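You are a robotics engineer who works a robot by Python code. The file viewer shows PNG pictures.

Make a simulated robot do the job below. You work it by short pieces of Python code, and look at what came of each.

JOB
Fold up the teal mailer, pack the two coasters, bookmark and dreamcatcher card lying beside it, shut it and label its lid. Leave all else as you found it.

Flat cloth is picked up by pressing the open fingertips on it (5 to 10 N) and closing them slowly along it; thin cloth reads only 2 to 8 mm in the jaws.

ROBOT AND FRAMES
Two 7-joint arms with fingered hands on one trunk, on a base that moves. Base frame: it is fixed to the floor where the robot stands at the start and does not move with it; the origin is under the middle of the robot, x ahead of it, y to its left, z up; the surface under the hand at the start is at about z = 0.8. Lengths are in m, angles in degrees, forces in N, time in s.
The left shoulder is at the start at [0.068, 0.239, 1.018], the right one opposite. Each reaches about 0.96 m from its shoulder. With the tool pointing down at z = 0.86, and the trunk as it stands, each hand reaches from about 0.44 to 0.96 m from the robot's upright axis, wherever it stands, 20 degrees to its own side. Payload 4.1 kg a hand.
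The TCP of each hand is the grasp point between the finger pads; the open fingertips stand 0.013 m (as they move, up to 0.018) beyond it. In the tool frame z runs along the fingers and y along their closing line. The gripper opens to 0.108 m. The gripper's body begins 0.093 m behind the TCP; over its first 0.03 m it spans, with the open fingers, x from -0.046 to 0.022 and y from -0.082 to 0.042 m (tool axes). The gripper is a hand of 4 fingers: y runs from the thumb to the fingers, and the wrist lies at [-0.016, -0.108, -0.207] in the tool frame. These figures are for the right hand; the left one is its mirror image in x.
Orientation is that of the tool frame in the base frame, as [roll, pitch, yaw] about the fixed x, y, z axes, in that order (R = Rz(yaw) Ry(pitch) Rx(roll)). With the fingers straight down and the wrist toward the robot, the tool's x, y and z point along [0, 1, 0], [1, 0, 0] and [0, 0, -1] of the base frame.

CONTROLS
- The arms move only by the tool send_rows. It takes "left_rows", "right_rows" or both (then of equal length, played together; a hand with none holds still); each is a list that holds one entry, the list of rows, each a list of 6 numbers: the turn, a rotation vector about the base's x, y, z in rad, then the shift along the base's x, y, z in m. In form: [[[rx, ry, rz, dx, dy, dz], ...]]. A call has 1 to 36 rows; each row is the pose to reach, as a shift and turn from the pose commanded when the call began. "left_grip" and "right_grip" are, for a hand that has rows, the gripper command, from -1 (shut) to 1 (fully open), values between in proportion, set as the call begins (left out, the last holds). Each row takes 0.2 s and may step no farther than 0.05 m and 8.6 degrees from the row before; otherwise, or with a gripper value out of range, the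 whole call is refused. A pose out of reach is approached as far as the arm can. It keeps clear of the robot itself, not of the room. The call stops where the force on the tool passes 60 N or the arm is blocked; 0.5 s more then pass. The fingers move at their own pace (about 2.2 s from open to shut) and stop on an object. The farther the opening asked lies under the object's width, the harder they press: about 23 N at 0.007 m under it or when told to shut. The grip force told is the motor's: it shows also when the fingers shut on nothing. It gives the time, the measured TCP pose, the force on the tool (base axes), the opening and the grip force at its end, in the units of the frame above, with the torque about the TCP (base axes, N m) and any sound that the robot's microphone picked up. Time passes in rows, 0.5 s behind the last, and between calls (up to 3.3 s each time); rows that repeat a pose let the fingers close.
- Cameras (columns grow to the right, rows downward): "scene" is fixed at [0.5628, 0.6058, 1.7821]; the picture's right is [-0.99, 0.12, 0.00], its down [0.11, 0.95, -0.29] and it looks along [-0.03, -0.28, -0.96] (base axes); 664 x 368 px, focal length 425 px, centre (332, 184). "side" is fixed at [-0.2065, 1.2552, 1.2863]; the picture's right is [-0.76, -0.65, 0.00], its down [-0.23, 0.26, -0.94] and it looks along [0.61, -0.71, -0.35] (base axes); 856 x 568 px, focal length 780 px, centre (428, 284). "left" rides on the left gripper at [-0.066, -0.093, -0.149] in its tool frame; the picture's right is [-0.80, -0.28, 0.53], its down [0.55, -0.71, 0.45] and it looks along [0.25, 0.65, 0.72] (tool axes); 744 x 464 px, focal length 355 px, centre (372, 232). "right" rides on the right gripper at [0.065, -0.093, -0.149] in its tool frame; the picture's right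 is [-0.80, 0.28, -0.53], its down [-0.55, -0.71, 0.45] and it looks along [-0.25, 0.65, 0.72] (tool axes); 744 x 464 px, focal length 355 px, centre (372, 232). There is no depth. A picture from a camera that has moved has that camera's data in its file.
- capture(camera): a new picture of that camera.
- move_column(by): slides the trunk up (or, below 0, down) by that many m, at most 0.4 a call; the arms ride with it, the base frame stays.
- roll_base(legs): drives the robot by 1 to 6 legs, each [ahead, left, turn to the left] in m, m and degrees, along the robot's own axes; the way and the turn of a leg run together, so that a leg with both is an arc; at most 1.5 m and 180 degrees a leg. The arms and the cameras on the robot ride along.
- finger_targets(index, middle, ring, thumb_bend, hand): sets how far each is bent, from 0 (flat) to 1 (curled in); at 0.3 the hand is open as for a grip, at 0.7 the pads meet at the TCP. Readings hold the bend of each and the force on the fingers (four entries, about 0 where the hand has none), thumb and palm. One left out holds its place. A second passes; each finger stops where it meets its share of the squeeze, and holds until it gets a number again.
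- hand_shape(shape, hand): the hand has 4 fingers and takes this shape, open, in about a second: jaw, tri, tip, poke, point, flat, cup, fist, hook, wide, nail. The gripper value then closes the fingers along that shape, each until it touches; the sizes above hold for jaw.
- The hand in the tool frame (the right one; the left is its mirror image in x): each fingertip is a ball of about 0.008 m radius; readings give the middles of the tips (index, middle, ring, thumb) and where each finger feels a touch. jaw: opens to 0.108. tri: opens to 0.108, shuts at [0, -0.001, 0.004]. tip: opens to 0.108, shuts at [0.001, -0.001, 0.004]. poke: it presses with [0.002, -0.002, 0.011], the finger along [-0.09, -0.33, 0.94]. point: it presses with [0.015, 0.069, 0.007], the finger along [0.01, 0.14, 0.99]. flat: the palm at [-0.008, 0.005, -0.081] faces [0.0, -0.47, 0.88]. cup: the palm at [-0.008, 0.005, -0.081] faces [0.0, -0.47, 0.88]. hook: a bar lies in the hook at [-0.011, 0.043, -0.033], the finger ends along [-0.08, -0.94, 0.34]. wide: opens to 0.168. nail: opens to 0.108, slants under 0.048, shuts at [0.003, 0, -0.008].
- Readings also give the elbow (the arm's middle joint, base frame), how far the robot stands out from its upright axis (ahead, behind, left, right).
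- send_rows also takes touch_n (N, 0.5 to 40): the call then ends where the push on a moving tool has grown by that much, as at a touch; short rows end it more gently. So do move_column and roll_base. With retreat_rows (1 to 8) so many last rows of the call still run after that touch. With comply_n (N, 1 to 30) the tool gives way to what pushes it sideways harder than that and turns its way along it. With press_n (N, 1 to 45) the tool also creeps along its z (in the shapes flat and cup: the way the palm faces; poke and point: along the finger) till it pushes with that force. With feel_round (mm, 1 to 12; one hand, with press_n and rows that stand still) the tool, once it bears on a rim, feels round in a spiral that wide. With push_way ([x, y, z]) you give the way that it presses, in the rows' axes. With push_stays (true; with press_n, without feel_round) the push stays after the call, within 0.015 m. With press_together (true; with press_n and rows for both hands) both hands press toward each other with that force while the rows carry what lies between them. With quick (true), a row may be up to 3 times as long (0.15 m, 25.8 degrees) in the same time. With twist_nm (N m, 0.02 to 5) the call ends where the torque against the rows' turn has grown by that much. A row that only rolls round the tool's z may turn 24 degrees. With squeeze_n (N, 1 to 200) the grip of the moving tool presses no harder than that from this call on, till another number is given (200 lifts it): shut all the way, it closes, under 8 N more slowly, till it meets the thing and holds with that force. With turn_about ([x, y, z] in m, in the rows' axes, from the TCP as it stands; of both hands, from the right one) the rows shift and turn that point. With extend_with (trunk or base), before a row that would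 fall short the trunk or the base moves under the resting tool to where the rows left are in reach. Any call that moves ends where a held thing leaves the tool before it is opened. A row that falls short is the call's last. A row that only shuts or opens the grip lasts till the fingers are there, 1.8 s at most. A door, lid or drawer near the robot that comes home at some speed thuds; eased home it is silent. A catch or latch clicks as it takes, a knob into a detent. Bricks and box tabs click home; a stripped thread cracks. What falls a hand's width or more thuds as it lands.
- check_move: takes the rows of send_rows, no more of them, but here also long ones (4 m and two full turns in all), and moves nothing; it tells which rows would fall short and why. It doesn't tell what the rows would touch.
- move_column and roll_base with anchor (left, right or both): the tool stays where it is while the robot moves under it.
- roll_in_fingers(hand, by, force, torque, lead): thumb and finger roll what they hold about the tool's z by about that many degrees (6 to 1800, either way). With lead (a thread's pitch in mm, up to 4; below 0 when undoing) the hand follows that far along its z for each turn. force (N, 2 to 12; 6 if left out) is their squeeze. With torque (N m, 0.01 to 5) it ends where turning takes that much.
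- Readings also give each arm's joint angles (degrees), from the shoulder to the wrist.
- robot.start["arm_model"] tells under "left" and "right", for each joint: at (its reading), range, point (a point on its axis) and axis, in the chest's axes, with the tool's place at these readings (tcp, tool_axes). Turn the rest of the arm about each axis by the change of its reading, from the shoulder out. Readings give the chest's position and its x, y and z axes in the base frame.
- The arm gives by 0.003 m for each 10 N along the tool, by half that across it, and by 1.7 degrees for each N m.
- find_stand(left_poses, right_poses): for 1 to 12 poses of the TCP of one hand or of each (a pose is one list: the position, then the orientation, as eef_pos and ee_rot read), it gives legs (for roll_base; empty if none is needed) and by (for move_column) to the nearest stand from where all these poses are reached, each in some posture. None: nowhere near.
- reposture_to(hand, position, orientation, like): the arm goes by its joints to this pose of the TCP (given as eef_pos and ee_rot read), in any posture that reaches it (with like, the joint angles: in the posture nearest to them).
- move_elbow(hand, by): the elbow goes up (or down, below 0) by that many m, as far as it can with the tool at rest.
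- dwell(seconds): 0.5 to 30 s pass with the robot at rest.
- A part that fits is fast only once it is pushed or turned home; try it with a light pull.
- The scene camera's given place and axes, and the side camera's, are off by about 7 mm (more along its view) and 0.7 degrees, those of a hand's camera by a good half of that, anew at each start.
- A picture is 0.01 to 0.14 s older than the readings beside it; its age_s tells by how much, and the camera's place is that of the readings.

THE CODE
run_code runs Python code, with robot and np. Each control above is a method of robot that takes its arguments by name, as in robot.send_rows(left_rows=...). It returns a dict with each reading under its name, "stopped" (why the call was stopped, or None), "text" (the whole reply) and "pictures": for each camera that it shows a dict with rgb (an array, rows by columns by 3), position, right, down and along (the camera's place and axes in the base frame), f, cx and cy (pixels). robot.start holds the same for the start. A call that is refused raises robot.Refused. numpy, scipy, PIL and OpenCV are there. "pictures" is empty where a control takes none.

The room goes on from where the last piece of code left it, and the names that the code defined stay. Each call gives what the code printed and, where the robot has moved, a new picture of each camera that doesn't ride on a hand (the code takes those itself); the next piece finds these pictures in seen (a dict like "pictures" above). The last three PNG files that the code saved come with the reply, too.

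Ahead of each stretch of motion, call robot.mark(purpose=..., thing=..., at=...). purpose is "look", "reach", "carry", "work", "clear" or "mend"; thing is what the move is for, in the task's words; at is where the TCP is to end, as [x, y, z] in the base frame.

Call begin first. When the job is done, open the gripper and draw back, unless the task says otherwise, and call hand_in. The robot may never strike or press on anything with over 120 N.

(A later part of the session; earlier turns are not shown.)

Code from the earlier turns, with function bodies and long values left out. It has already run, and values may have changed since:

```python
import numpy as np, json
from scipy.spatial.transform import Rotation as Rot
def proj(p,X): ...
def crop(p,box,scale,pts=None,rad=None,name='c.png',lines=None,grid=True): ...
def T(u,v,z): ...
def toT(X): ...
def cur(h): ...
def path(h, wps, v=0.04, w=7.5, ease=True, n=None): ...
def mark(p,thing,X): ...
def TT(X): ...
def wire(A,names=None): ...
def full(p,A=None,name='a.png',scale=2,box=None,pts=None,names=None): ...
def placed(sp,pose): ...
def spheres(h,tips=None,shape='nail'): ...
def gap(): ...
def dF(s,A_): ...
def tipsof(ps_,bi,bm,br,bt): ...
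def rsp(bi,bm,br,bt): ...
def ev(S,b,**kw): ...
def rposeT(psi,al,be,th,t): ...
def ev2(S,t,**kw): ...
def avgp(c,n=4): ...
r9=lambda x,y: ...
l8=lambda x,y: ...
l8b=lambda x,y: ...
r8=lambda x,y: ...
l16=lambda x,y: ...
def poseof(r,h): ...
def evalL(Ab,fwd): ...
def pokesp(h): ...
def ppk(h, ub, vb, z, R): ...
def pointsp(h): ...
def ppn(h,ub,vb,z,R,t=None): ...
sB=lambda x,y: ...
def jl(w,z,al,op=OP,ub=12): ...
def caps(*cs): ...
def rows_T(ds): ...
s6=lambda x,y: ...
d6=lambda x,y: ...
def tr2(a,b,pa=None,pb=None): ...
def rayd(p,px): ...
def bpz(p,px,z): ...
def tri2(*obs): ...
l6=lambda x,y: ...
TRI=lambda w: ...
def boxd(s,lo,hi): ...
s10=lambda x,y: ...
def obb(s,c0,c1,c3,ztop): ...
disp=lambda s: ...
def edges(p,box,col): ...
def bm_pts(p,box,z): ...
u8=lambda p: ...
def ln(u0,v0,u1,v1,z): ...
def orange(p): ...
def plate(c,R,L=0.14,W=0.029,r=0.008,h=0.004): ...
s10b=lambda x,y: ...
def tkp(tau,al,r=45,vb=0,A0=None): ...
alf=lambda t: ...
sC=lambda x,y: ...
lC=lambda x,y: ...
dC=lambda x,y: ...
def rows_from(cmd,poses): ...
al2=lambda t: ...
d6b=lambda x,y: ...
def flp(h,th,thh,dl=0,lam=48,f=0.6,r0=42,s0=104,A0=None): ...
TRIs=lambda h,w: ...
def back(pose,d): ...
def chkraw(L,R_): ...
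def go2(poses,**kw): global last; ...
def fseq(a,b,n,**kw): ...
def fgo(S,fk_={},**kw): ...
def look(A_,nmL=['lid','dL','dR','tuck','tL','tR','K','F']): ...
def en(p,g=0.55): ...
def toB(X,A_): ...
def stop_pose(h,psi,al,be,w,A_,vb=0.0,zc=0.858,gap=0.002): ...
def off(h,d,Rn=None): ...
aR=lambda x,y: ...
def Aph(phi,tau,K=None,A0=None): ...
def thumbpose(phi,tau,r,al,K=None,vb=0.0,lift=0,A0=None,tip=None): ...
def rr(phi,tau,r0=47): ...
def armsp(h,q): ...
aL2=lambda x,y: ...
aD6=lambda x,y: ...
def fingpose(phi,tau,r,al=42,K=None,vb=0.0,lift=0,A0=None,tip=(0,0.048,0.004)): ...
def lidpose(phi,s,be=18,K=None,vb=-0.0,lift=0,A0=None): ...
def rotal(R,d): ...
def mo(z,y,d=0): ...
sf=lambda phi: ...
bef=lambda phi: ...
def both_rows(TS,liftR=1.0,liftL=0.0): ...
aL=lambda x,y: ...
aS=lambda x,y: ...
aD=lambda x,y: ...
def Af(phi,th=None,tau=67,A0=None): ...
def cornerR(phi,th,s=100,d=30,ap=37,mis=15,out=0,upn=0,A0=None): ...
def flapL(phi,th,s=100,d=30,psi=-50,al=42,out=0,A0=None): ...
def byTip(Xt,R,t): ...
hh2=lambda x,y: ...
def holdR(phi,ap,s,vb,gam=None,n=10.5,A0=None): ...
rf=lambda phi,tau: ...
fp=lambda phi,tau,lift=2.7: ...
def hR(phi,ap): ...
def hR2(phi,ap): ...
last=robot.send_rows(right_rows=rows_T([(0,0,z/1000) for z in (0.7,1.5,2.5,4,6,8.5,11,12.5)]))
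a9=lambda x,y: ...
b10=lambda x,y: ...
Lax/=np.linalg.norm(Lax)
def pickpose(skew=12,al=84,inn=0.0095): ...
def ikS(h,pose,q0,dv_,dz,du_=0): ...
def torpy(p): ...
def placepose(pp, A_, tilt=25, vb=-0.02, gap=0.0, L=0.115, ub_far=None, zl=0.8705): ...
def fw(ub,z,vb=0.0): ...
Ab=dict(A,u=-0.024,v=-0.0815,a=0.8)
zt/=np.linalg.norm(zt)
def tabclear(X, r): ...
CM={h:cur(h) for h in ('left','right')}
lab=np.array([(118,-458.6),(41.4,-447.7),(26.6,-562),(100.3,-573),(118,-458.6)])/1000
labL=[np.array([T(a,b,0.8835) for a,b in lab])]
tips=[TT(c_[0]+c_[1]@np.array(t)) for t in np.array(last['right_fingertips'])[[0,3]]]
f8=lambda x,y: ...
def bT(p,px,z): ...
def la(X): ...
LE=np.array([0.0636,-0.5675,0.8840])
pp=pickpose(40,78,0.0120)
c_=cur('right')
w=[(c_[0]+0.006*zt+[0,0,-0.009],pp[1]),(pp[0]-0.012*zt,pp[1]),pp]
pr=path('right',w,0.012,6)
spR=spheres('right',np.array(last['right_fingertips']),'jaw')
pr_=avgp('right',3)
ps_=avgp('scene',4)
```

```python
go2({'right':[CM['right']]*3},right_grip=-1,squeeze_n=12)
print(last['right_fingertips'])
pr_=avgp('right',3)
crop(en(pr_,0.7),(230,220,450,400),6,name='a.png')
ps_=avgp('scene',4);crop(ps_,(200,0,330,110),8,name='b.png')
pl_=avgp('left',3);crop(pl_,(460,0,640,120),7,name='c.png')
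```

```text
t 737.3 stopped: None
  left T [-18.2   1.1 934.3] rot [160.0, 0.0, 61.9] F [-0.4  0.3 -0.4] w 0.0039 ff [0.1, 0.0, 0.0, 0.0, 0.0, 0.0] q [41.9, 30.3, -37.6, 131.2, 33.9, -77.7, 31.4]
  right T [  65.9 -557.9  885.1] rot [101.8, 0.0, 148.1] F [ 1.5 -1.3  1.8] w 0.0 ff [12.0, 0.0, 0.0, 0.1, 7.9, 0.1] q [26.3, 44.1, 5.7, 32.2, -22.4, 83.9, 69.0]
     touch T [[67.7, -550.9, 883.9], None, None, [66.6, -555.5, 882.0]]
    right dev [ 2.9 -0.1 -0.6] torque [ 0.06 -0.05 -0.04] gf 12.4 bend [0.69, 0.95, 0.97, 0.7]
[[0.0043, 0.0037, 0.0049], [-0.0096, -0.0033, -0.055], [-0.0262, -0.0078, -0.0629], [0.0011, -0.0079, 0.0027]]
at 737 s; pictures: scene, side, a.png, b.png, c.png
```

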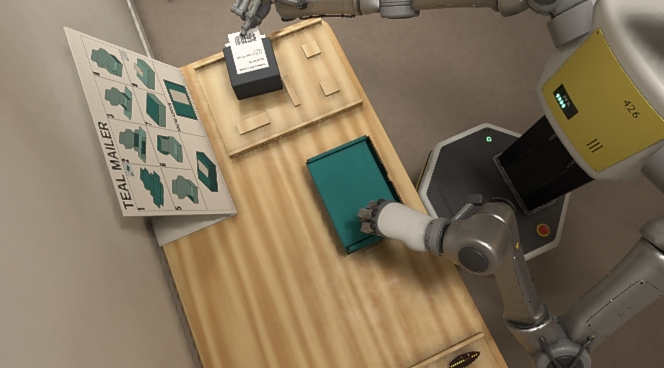

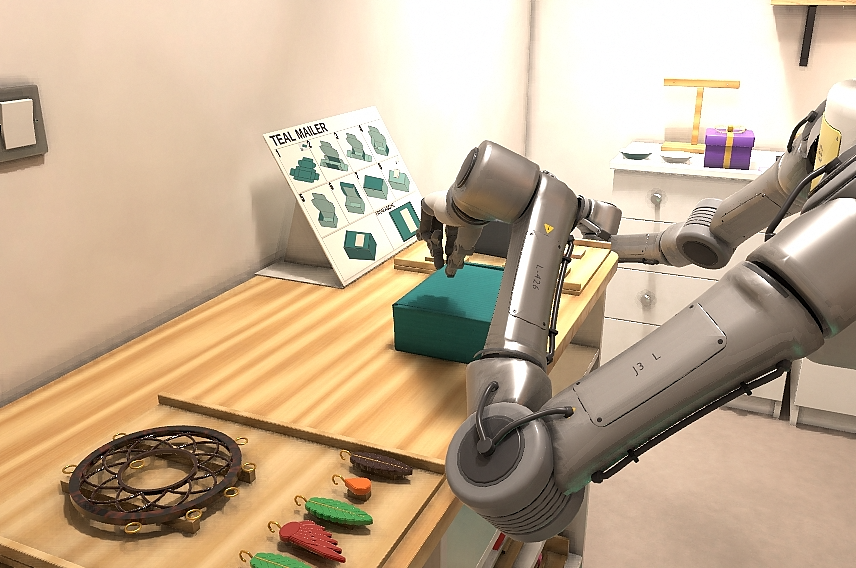

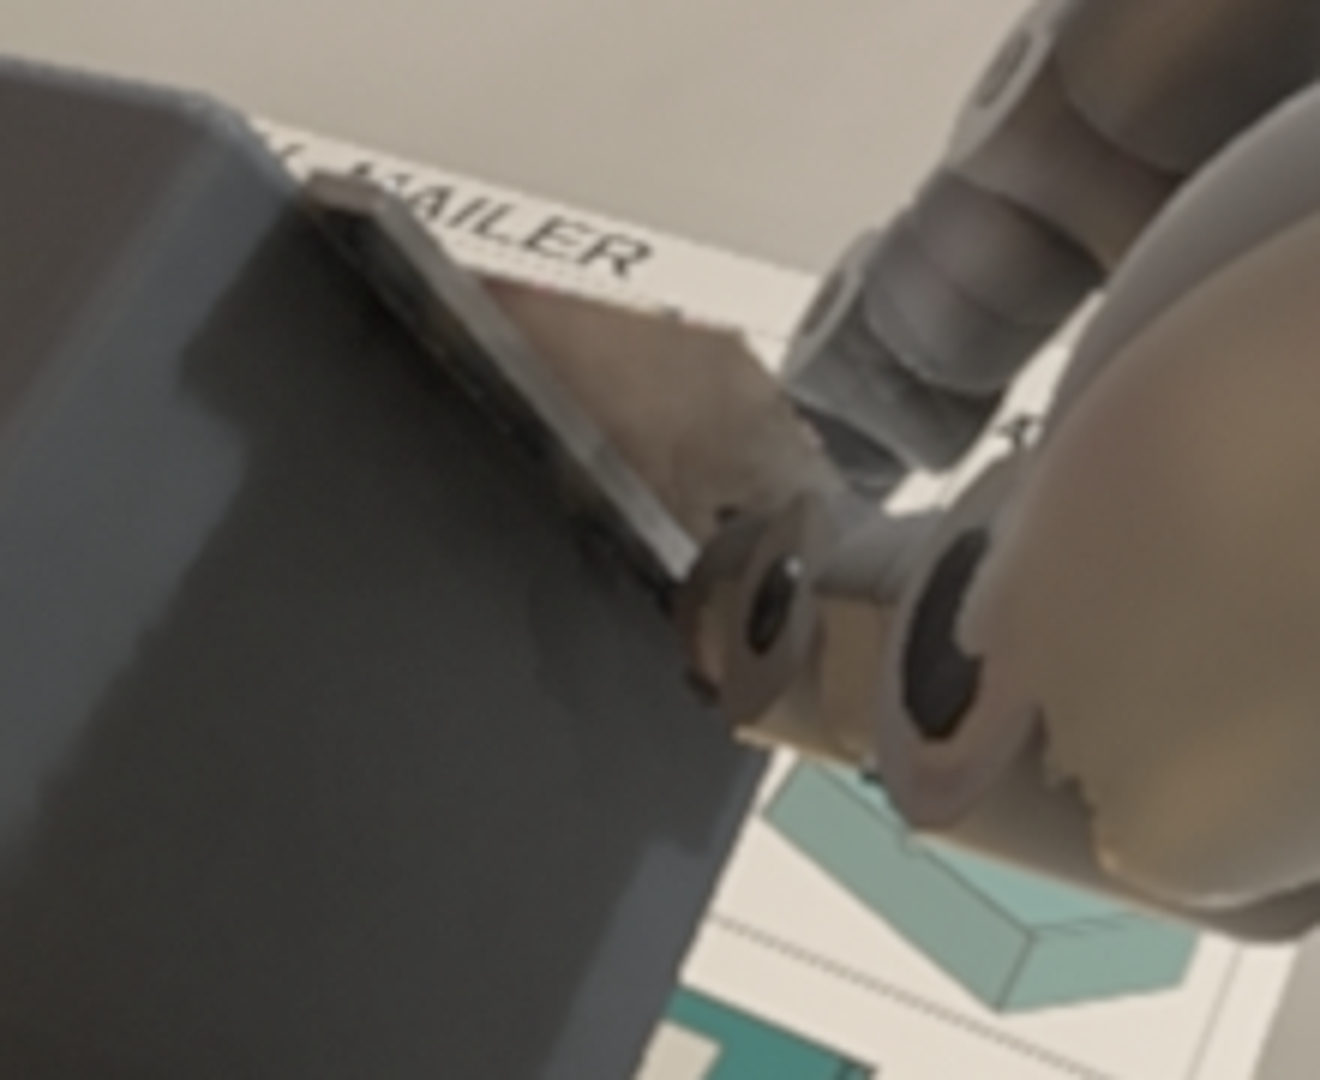

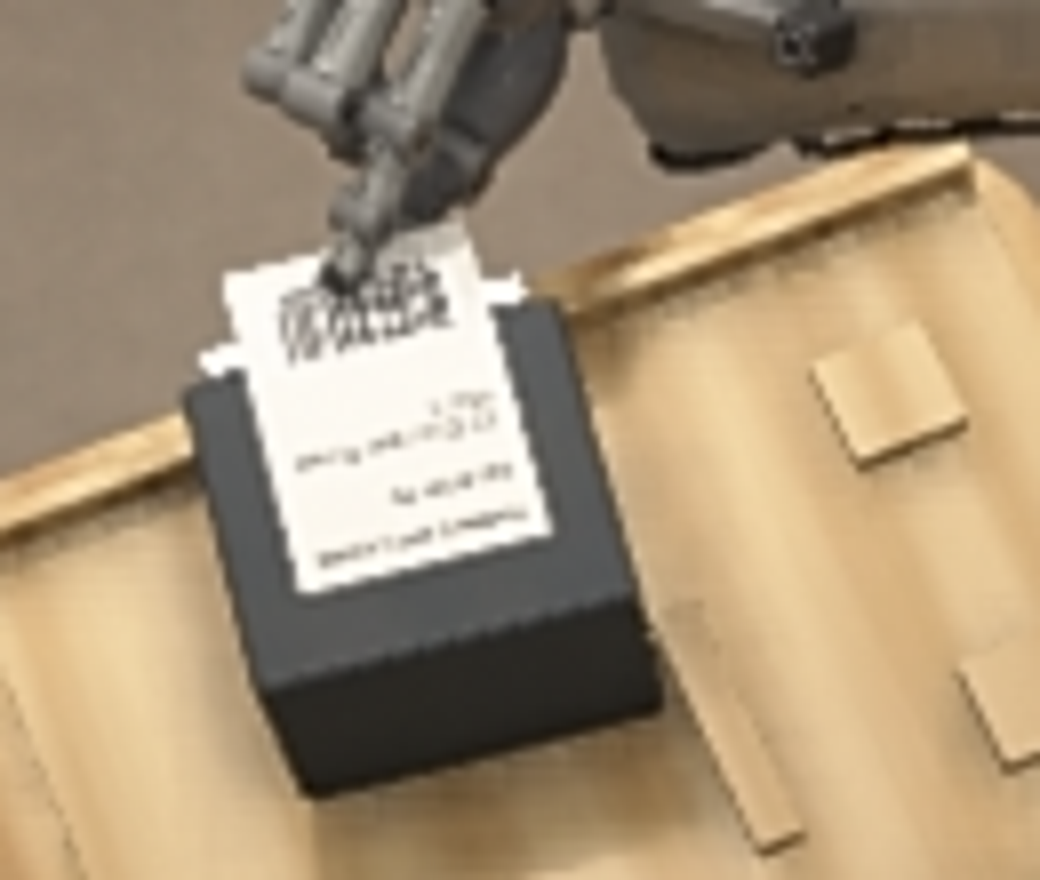

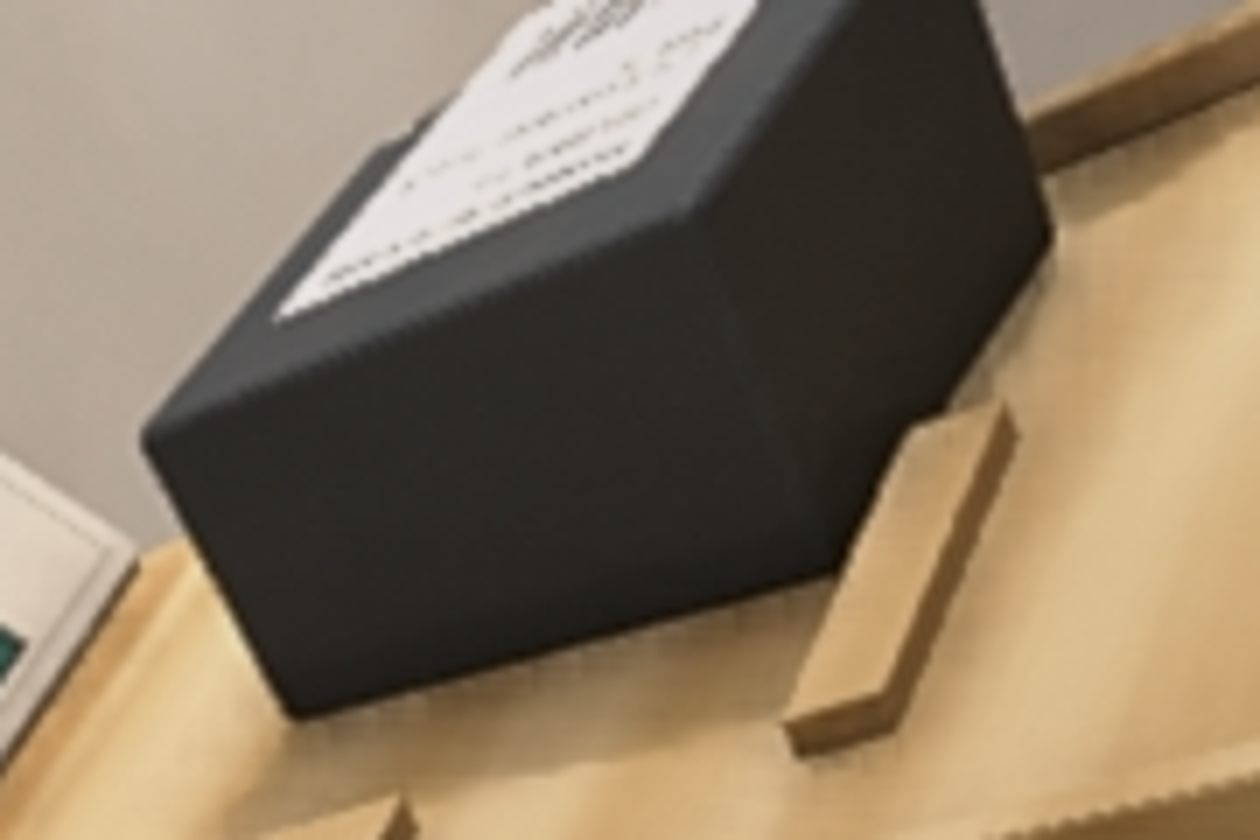

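```python
mark('carry','label',(-0.056,-0.10,0.918))
gp=cur('right')
c0=CM['right']
pr=[(c0[0]+[0,0,z]+Lax*0.04*z,c0[1]) for z in (0.003,0.007,0.011,0.015,0.019)]
go2({'right':pr},touch_n=9)
print(last['right_fingertips'])
pr_=avgp('right',3)
crop(en(pr_,0.7),(130,180,450,440),4,name='a.png')
ps_=avgp('scene',4);crop(ps_,(200,0,330,110),8,name='b.png')
pl_=avgp('left',3);crop(pl_,(460,0,640,120),7,name='c.png')
```

```text
t 738.7 stopped: None
  left T [-18.    1.3 934.1] rot [160.0, 0.0, 61.9] F [ 1.  -0.3  0. ] w 0.0039 ff [0.1, 0.0, 0.0, 0.1, 0.0, 0.0] q [41.9, 30.3, -37.6, 131.2, 33.9, -77.8, 31.4]
  right T [  65.  -555.7  902.7] rot [101.9, 0.0, 148.2] F [1.9 1.5 0.2] w 0.0 ff [10.3, 0.0, 0.1, 0.0, 10.1, 0.1] q [24.7, 44.7, 6.8, 37.5, -22.8, 80.6, 71.3]
     touch T [[66.1, -550.8, 900.8], None, None, [64.7, -551.3, 900.8]]
    right dev [ 1.9  1.3 -2. ] torque [ 0.01 -0.   -0.01] gf 11.9 bend [0.7, 1.0, 1.0, 0.71]
[[0.0043, 0.0037, 0.0049], [-0.0108, -0.0019, -0.0633], [-0.027, -0.0034, -0.071], [0.0012, -0.007, 0.0033]]
at 739 s; pictures: scene, side, a.png, b.png, c.png
```

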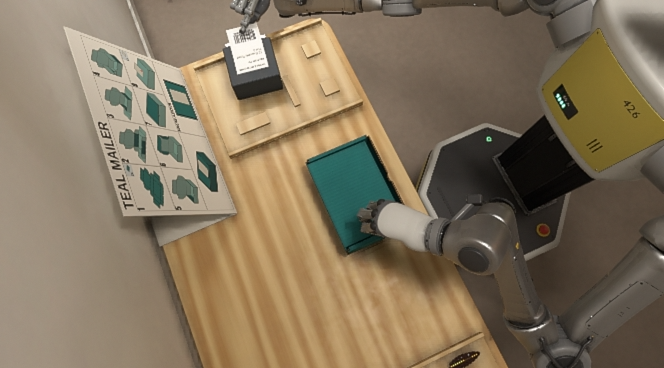

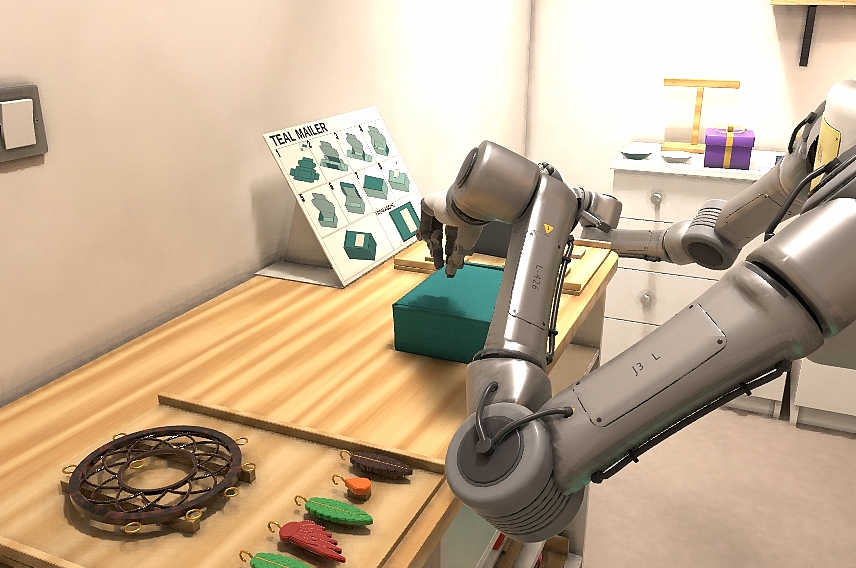

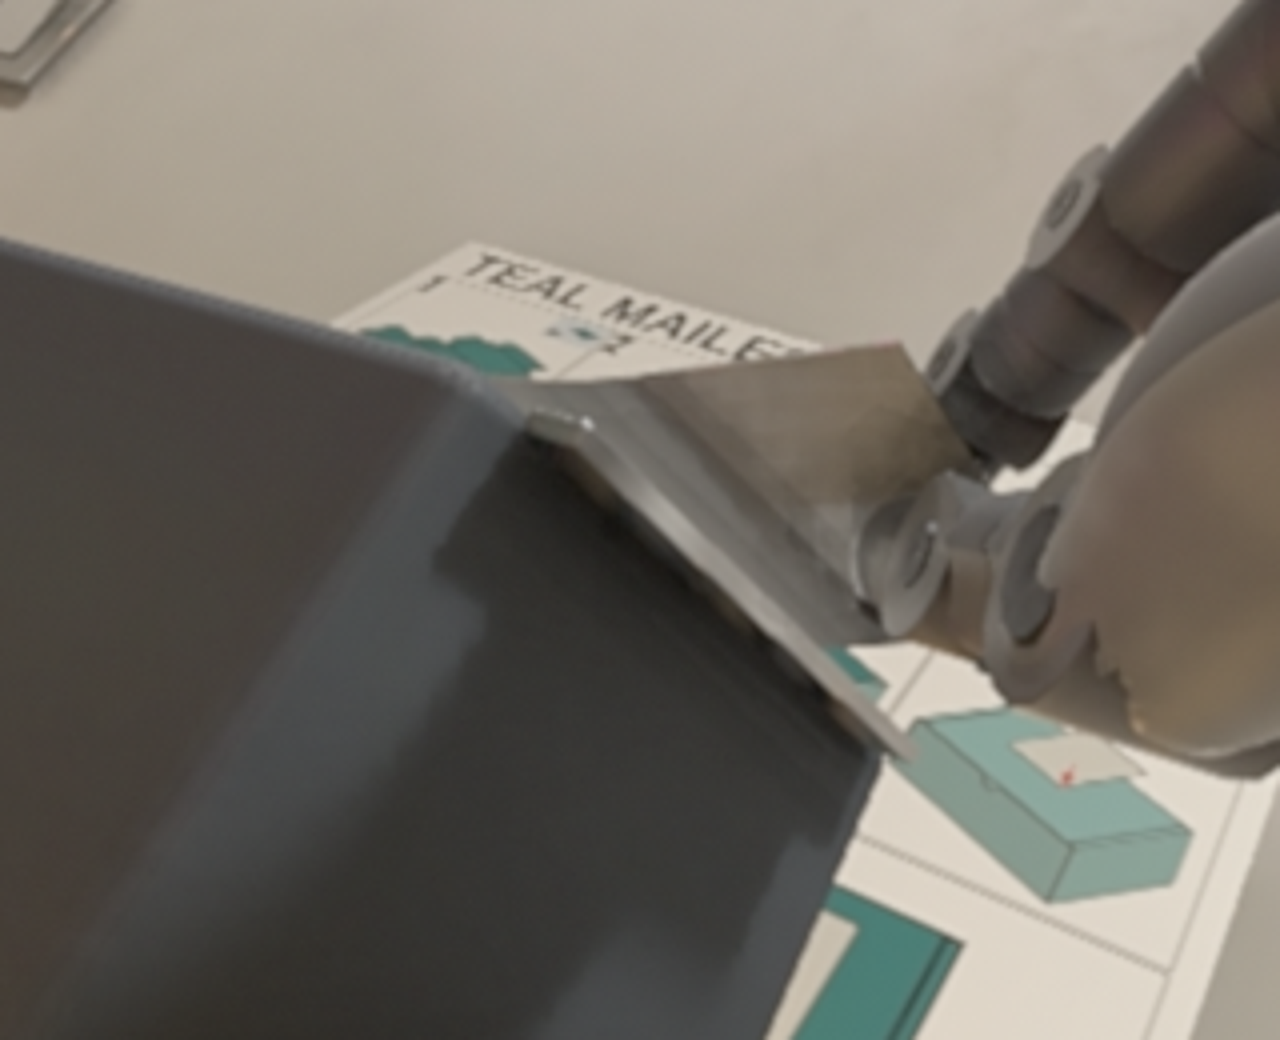

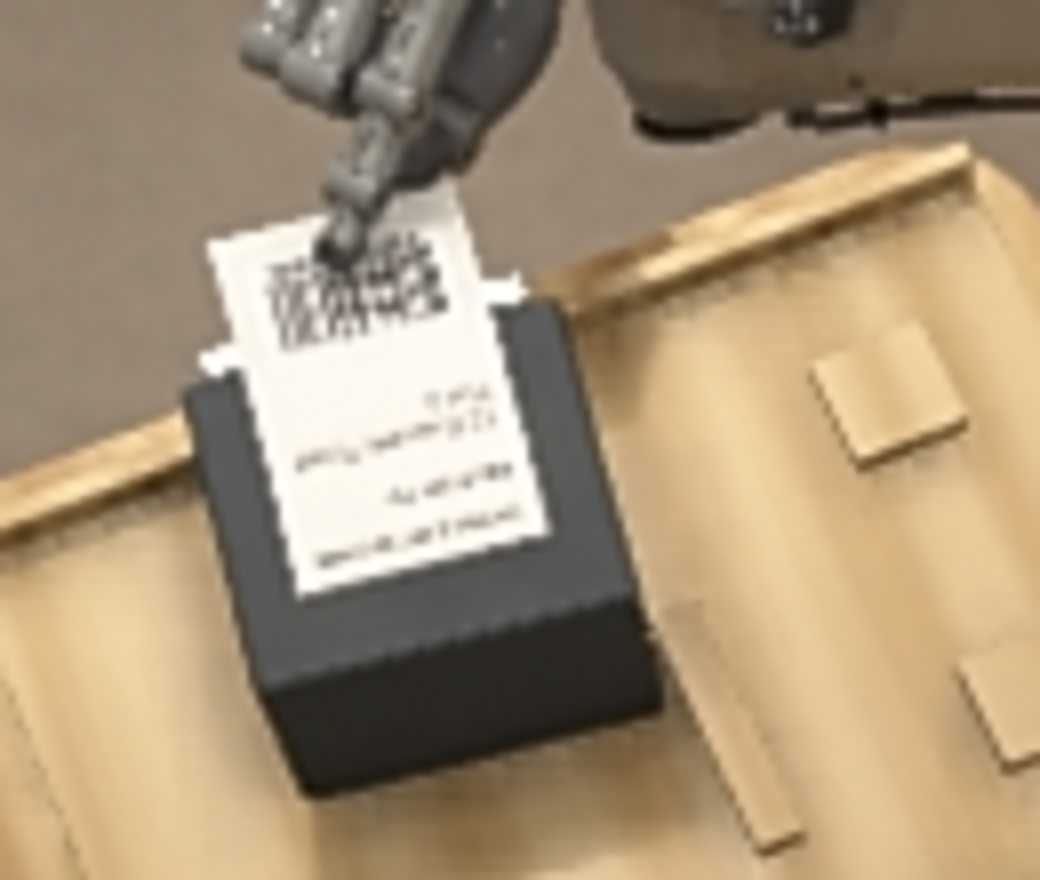

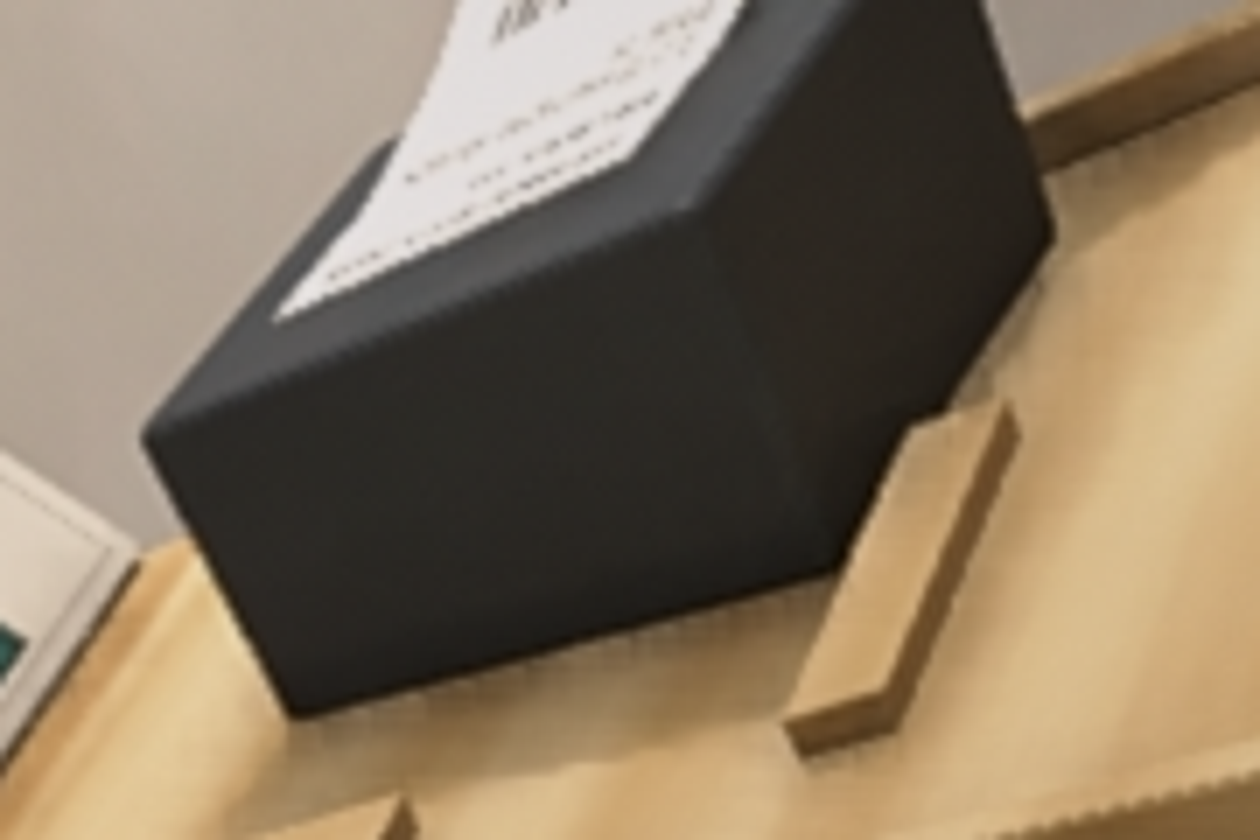

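```python
far=LE+Lax*0.1165
wax=np.array([-Lax[1],Lax[0],0])   # rotation about this lowers the far end
def pose_arc(el,r,rot):
    X=far+r*(-Lax*np.cos(np.radians(el))+np.array([0,0,np.sin(np.radians(el))]))
    R=Rot.from_rotvec(wax*np.radians(rot)).as_matrix()@pp[1]
    return (X-R@np.array([0.0027,-0.0017,0.004])+[-0.002,0,0.001],R)
print(pose_arc(9.6,0.1017,0)[0],CM['right'][0],Rot.from_rotvec(wax*0.3).as_matrix()@Lax)
pr=[pose_arc(*a) for a in ((13,0.1015,1),(17,0.1015,2.5),(21,0.1017,4),(25,0.102,5.5),(29,0.103,7),(32,0.1045,8.5),(35,0.107,10),(37,0.110,11),(38.5,0.114,12),(40,0.118,12.5))]
print(robot.check_move(right_rows=rows_from(CM['right'],pr))['text'])
spR=spheres('right',np.array(last['right_fingertips']),'jaw')
print([disp(placed(spR,p_))[0] for p_ in pr], [round(tabclear(placed(spR,p_)[0],spR[1]).min()*1000) for p_ in pr])
go2({'right':pr},touch_n=6)
print(last['right_fingertips'])
pr_=avgp('right',3)
crop(en(pr_,0.7),(130,180,450,464),4,name='a.png')
ps_=avgp('scene',4);crop(ps_,(200,0,330,110),8,name='b.png')
pl_=avgp('left',3);crop(pl_,(460,0,640,120),7,name='c.png')
```

```text
[ 0.06308912 -0.55583036  0.90445488] [ 0.06304857 -0.55701237  0.90470584] [ 0.13858298  0.94523149 -0.29552021]
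every row is in reach
right fingertips at the last pose, as now bent (base frame): [[0.685, -0.044, 0.965], [0.661, -0.106, 0.987], [0.671, -0.121, 0.99], [0.686, -0.051, 0.957]]
[18, 21, 25, 29, 34, 39, 44, 49, 55, 60] [34, 39, 44, 50, 56, 63, 71, 77, 84, 90]
t 741.7 stopped: None
  left T [-18.2   1.  934.3] rot [160.0, 0.0, 61.9] F [ 0.1 -0.  -0.2] w 0.0039 ff [0.0, 0.0, 0.0, 0.1, 0.0, 0.0] q [41.9, 30.3, -37.6, 131.2, 33.9, -77.7, 31.4]
  right T [  66.2 -546.2  964.3] rot [111.8, 8.3, 149.3] F [-0.8  0.  -0.2] w 0.0 ff [11.4, 0.0, 0.0, 0.0, 11.4, 0.1] q [21.8, 51.9, 6.1, 51.9, -28.9, 71.6, 75.6]
     touch T [[66.8, -543.4, 962.6], None, None, [66.6, -543.0, 962.4]]
    right dev [ 1.6 -0.8  0. ] torque [ 0.01 -0.01  0.03] gf 11.6 bend [0.7, 1.0, 1.0, 0.7]
[[0.0027, 0.0041, 0.0046], [-0.0108, -0.0019, -0.0633], [-0.027, -0.0034, -0.071], [0.0012, -0.007, 0.0033]]
at 742 s; pictures: scene, side, a.png, b.png, c.png
```

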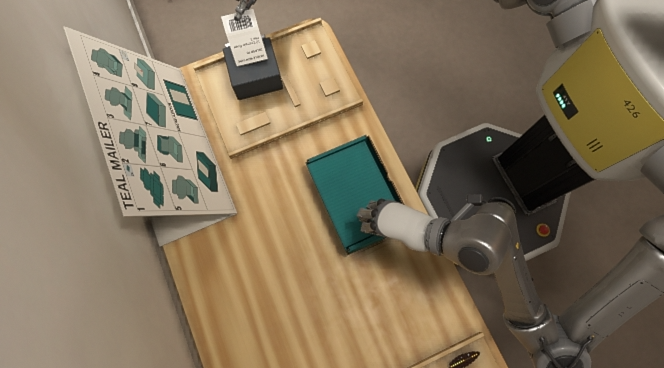

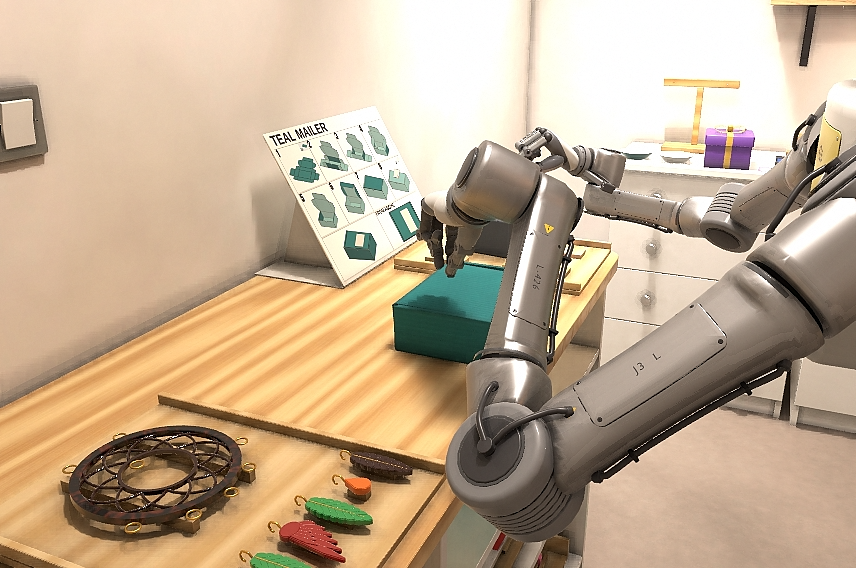

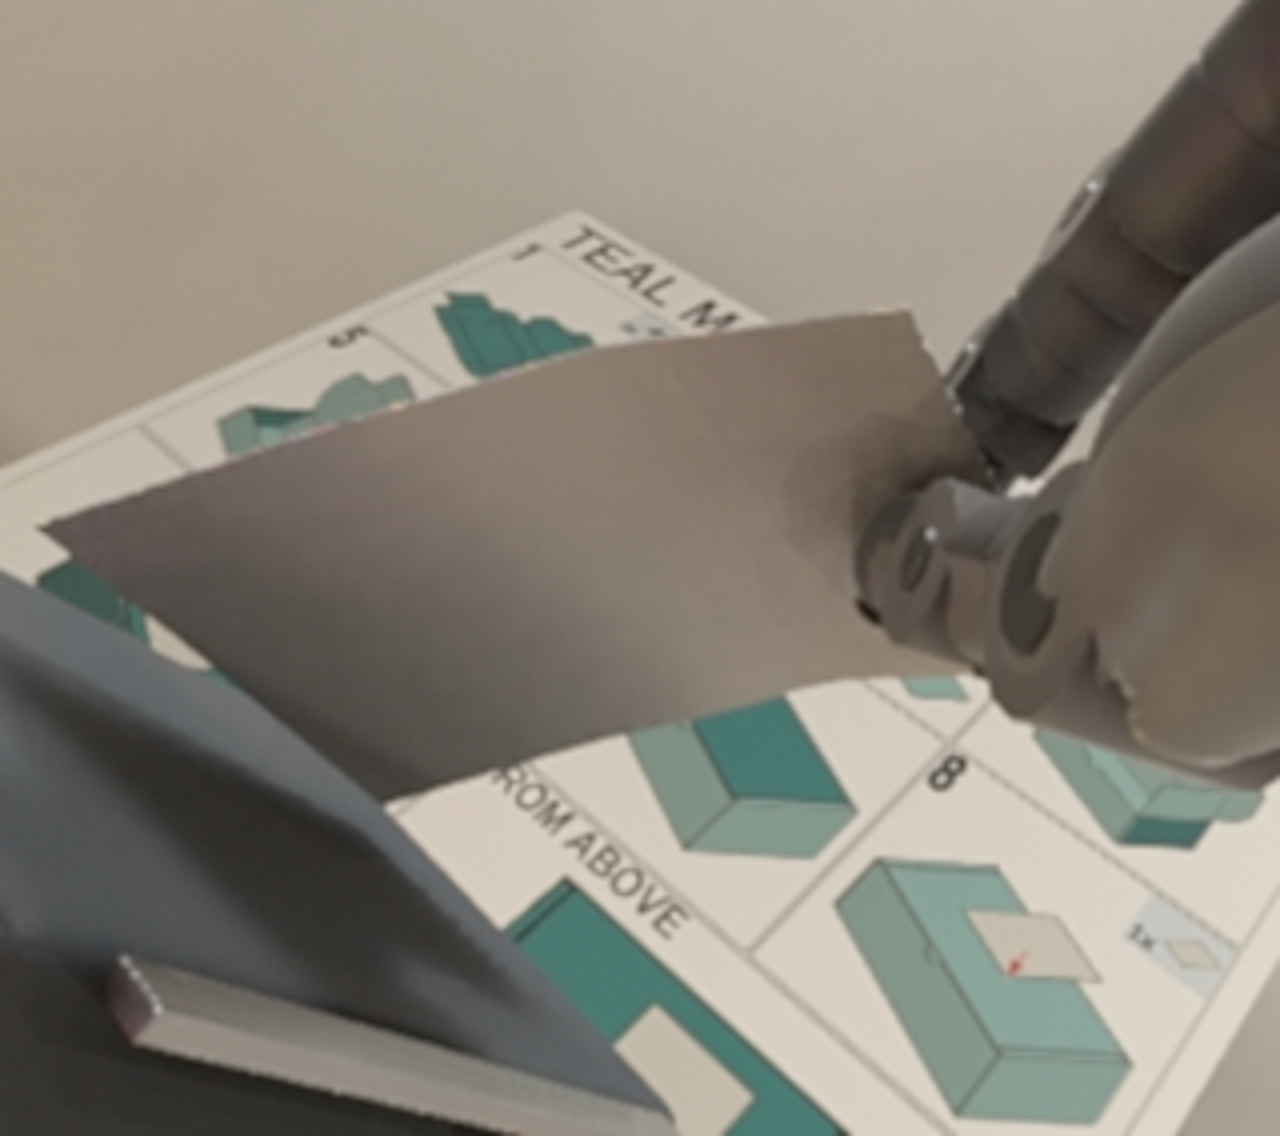

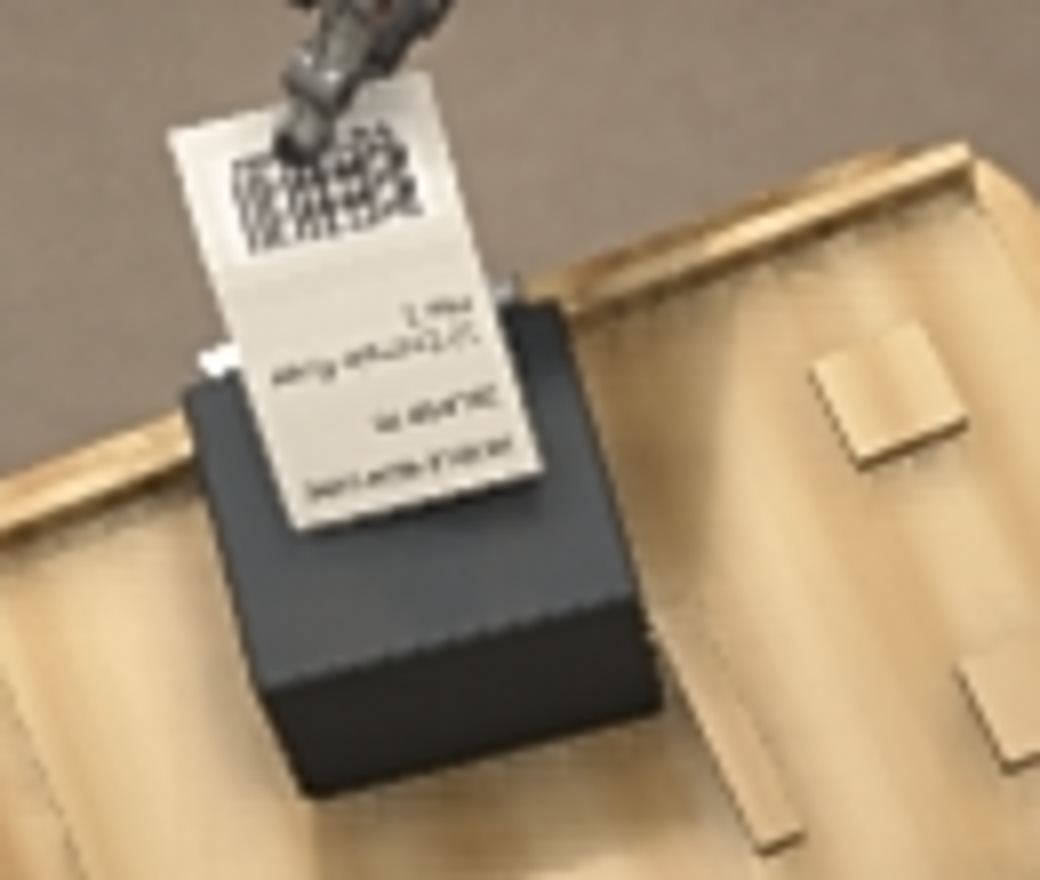

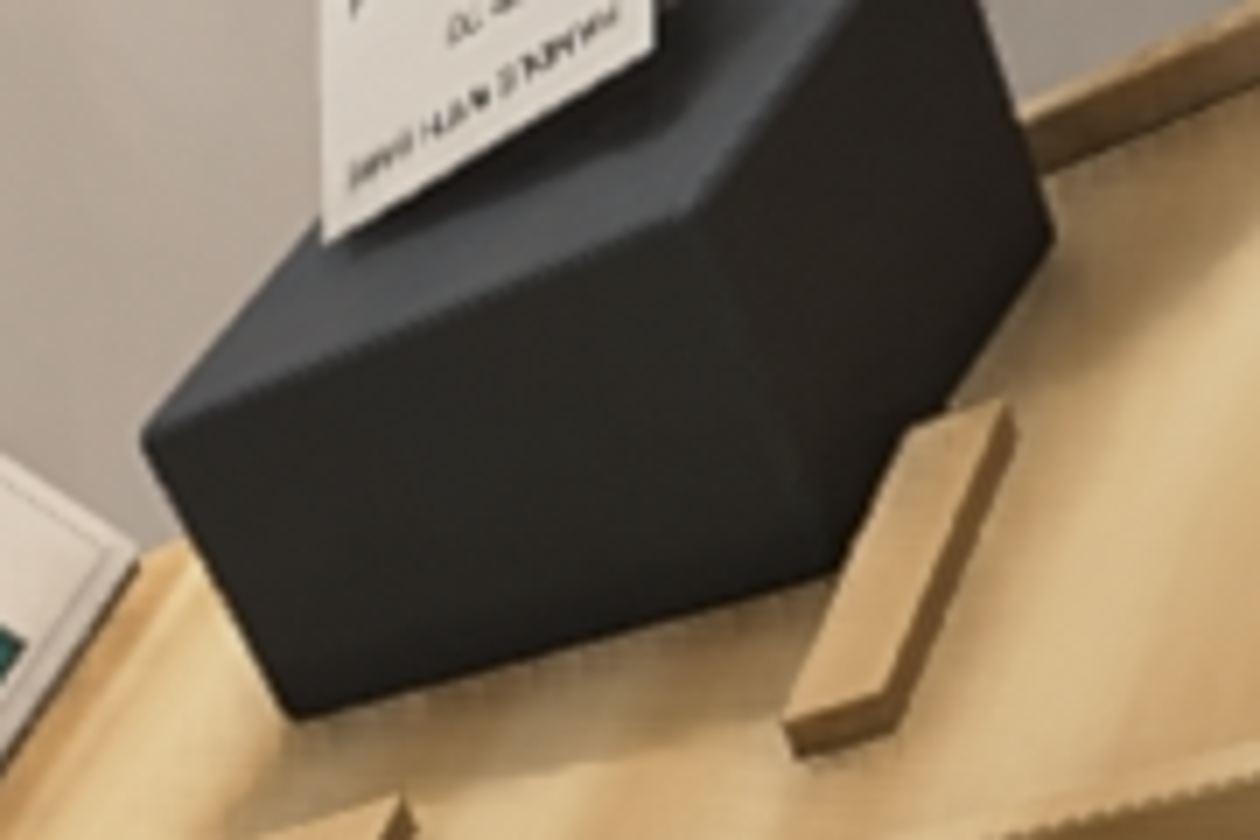

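```python
r4=lambda x,y:np.array([130+x/4,180+y/4]);s8=lambda x,y:np.array([200+x/8,y/8]);l7=lambda x,y:np.array([460+x/7,y/7])
a1=tri2((pr_,r4(38,527)),(ps_,s8(545,472)),(pl_,l7(656,48)));print(a1)
a2=tri2((ps_,s8(298,533)),(pl_,l7(323,246)));print(a2)
a3=tri2((pr_,r4(908,310)),(ps_,s8(428,68)));print(a3)
print([proj(pr_,TT(a2[0]/1000))*4-[520,720]])
print(np.linalg.norm(a1[0]-a2[0]),np.linalg.norm(a1[0]-a3[0]))
full(avgp('left',3),Ab,'a.png',2,names=['lid','F','K','tL','tR','oL','oR'])
crop(ps_,(290,120,430,270),7,name='b.png',lines=wire(Ab,['lid','F','K','tL','tR','oL','oR']))
crop(ps_,(290,120,430,270),7,name='c.png')
```

```text
(array([  36.1, -460.6,  896. ]), [[-1.9, 1.1], [0.4, -0.6], [-1.6, 0.8]])
(array([ 110.6, -477.9,  885.8]), [[0.3, -0.5], [-0.8, 1.0]])
(array([  27.9, -543.2,  971.9]), [[3.4, -0.1], [0.4, 0.6]])
[array([384.58602086, 820.47935835])]
77.15944530645616 112.47581962359732
at 742 s; pictures: a.png, b.png, c.png
```

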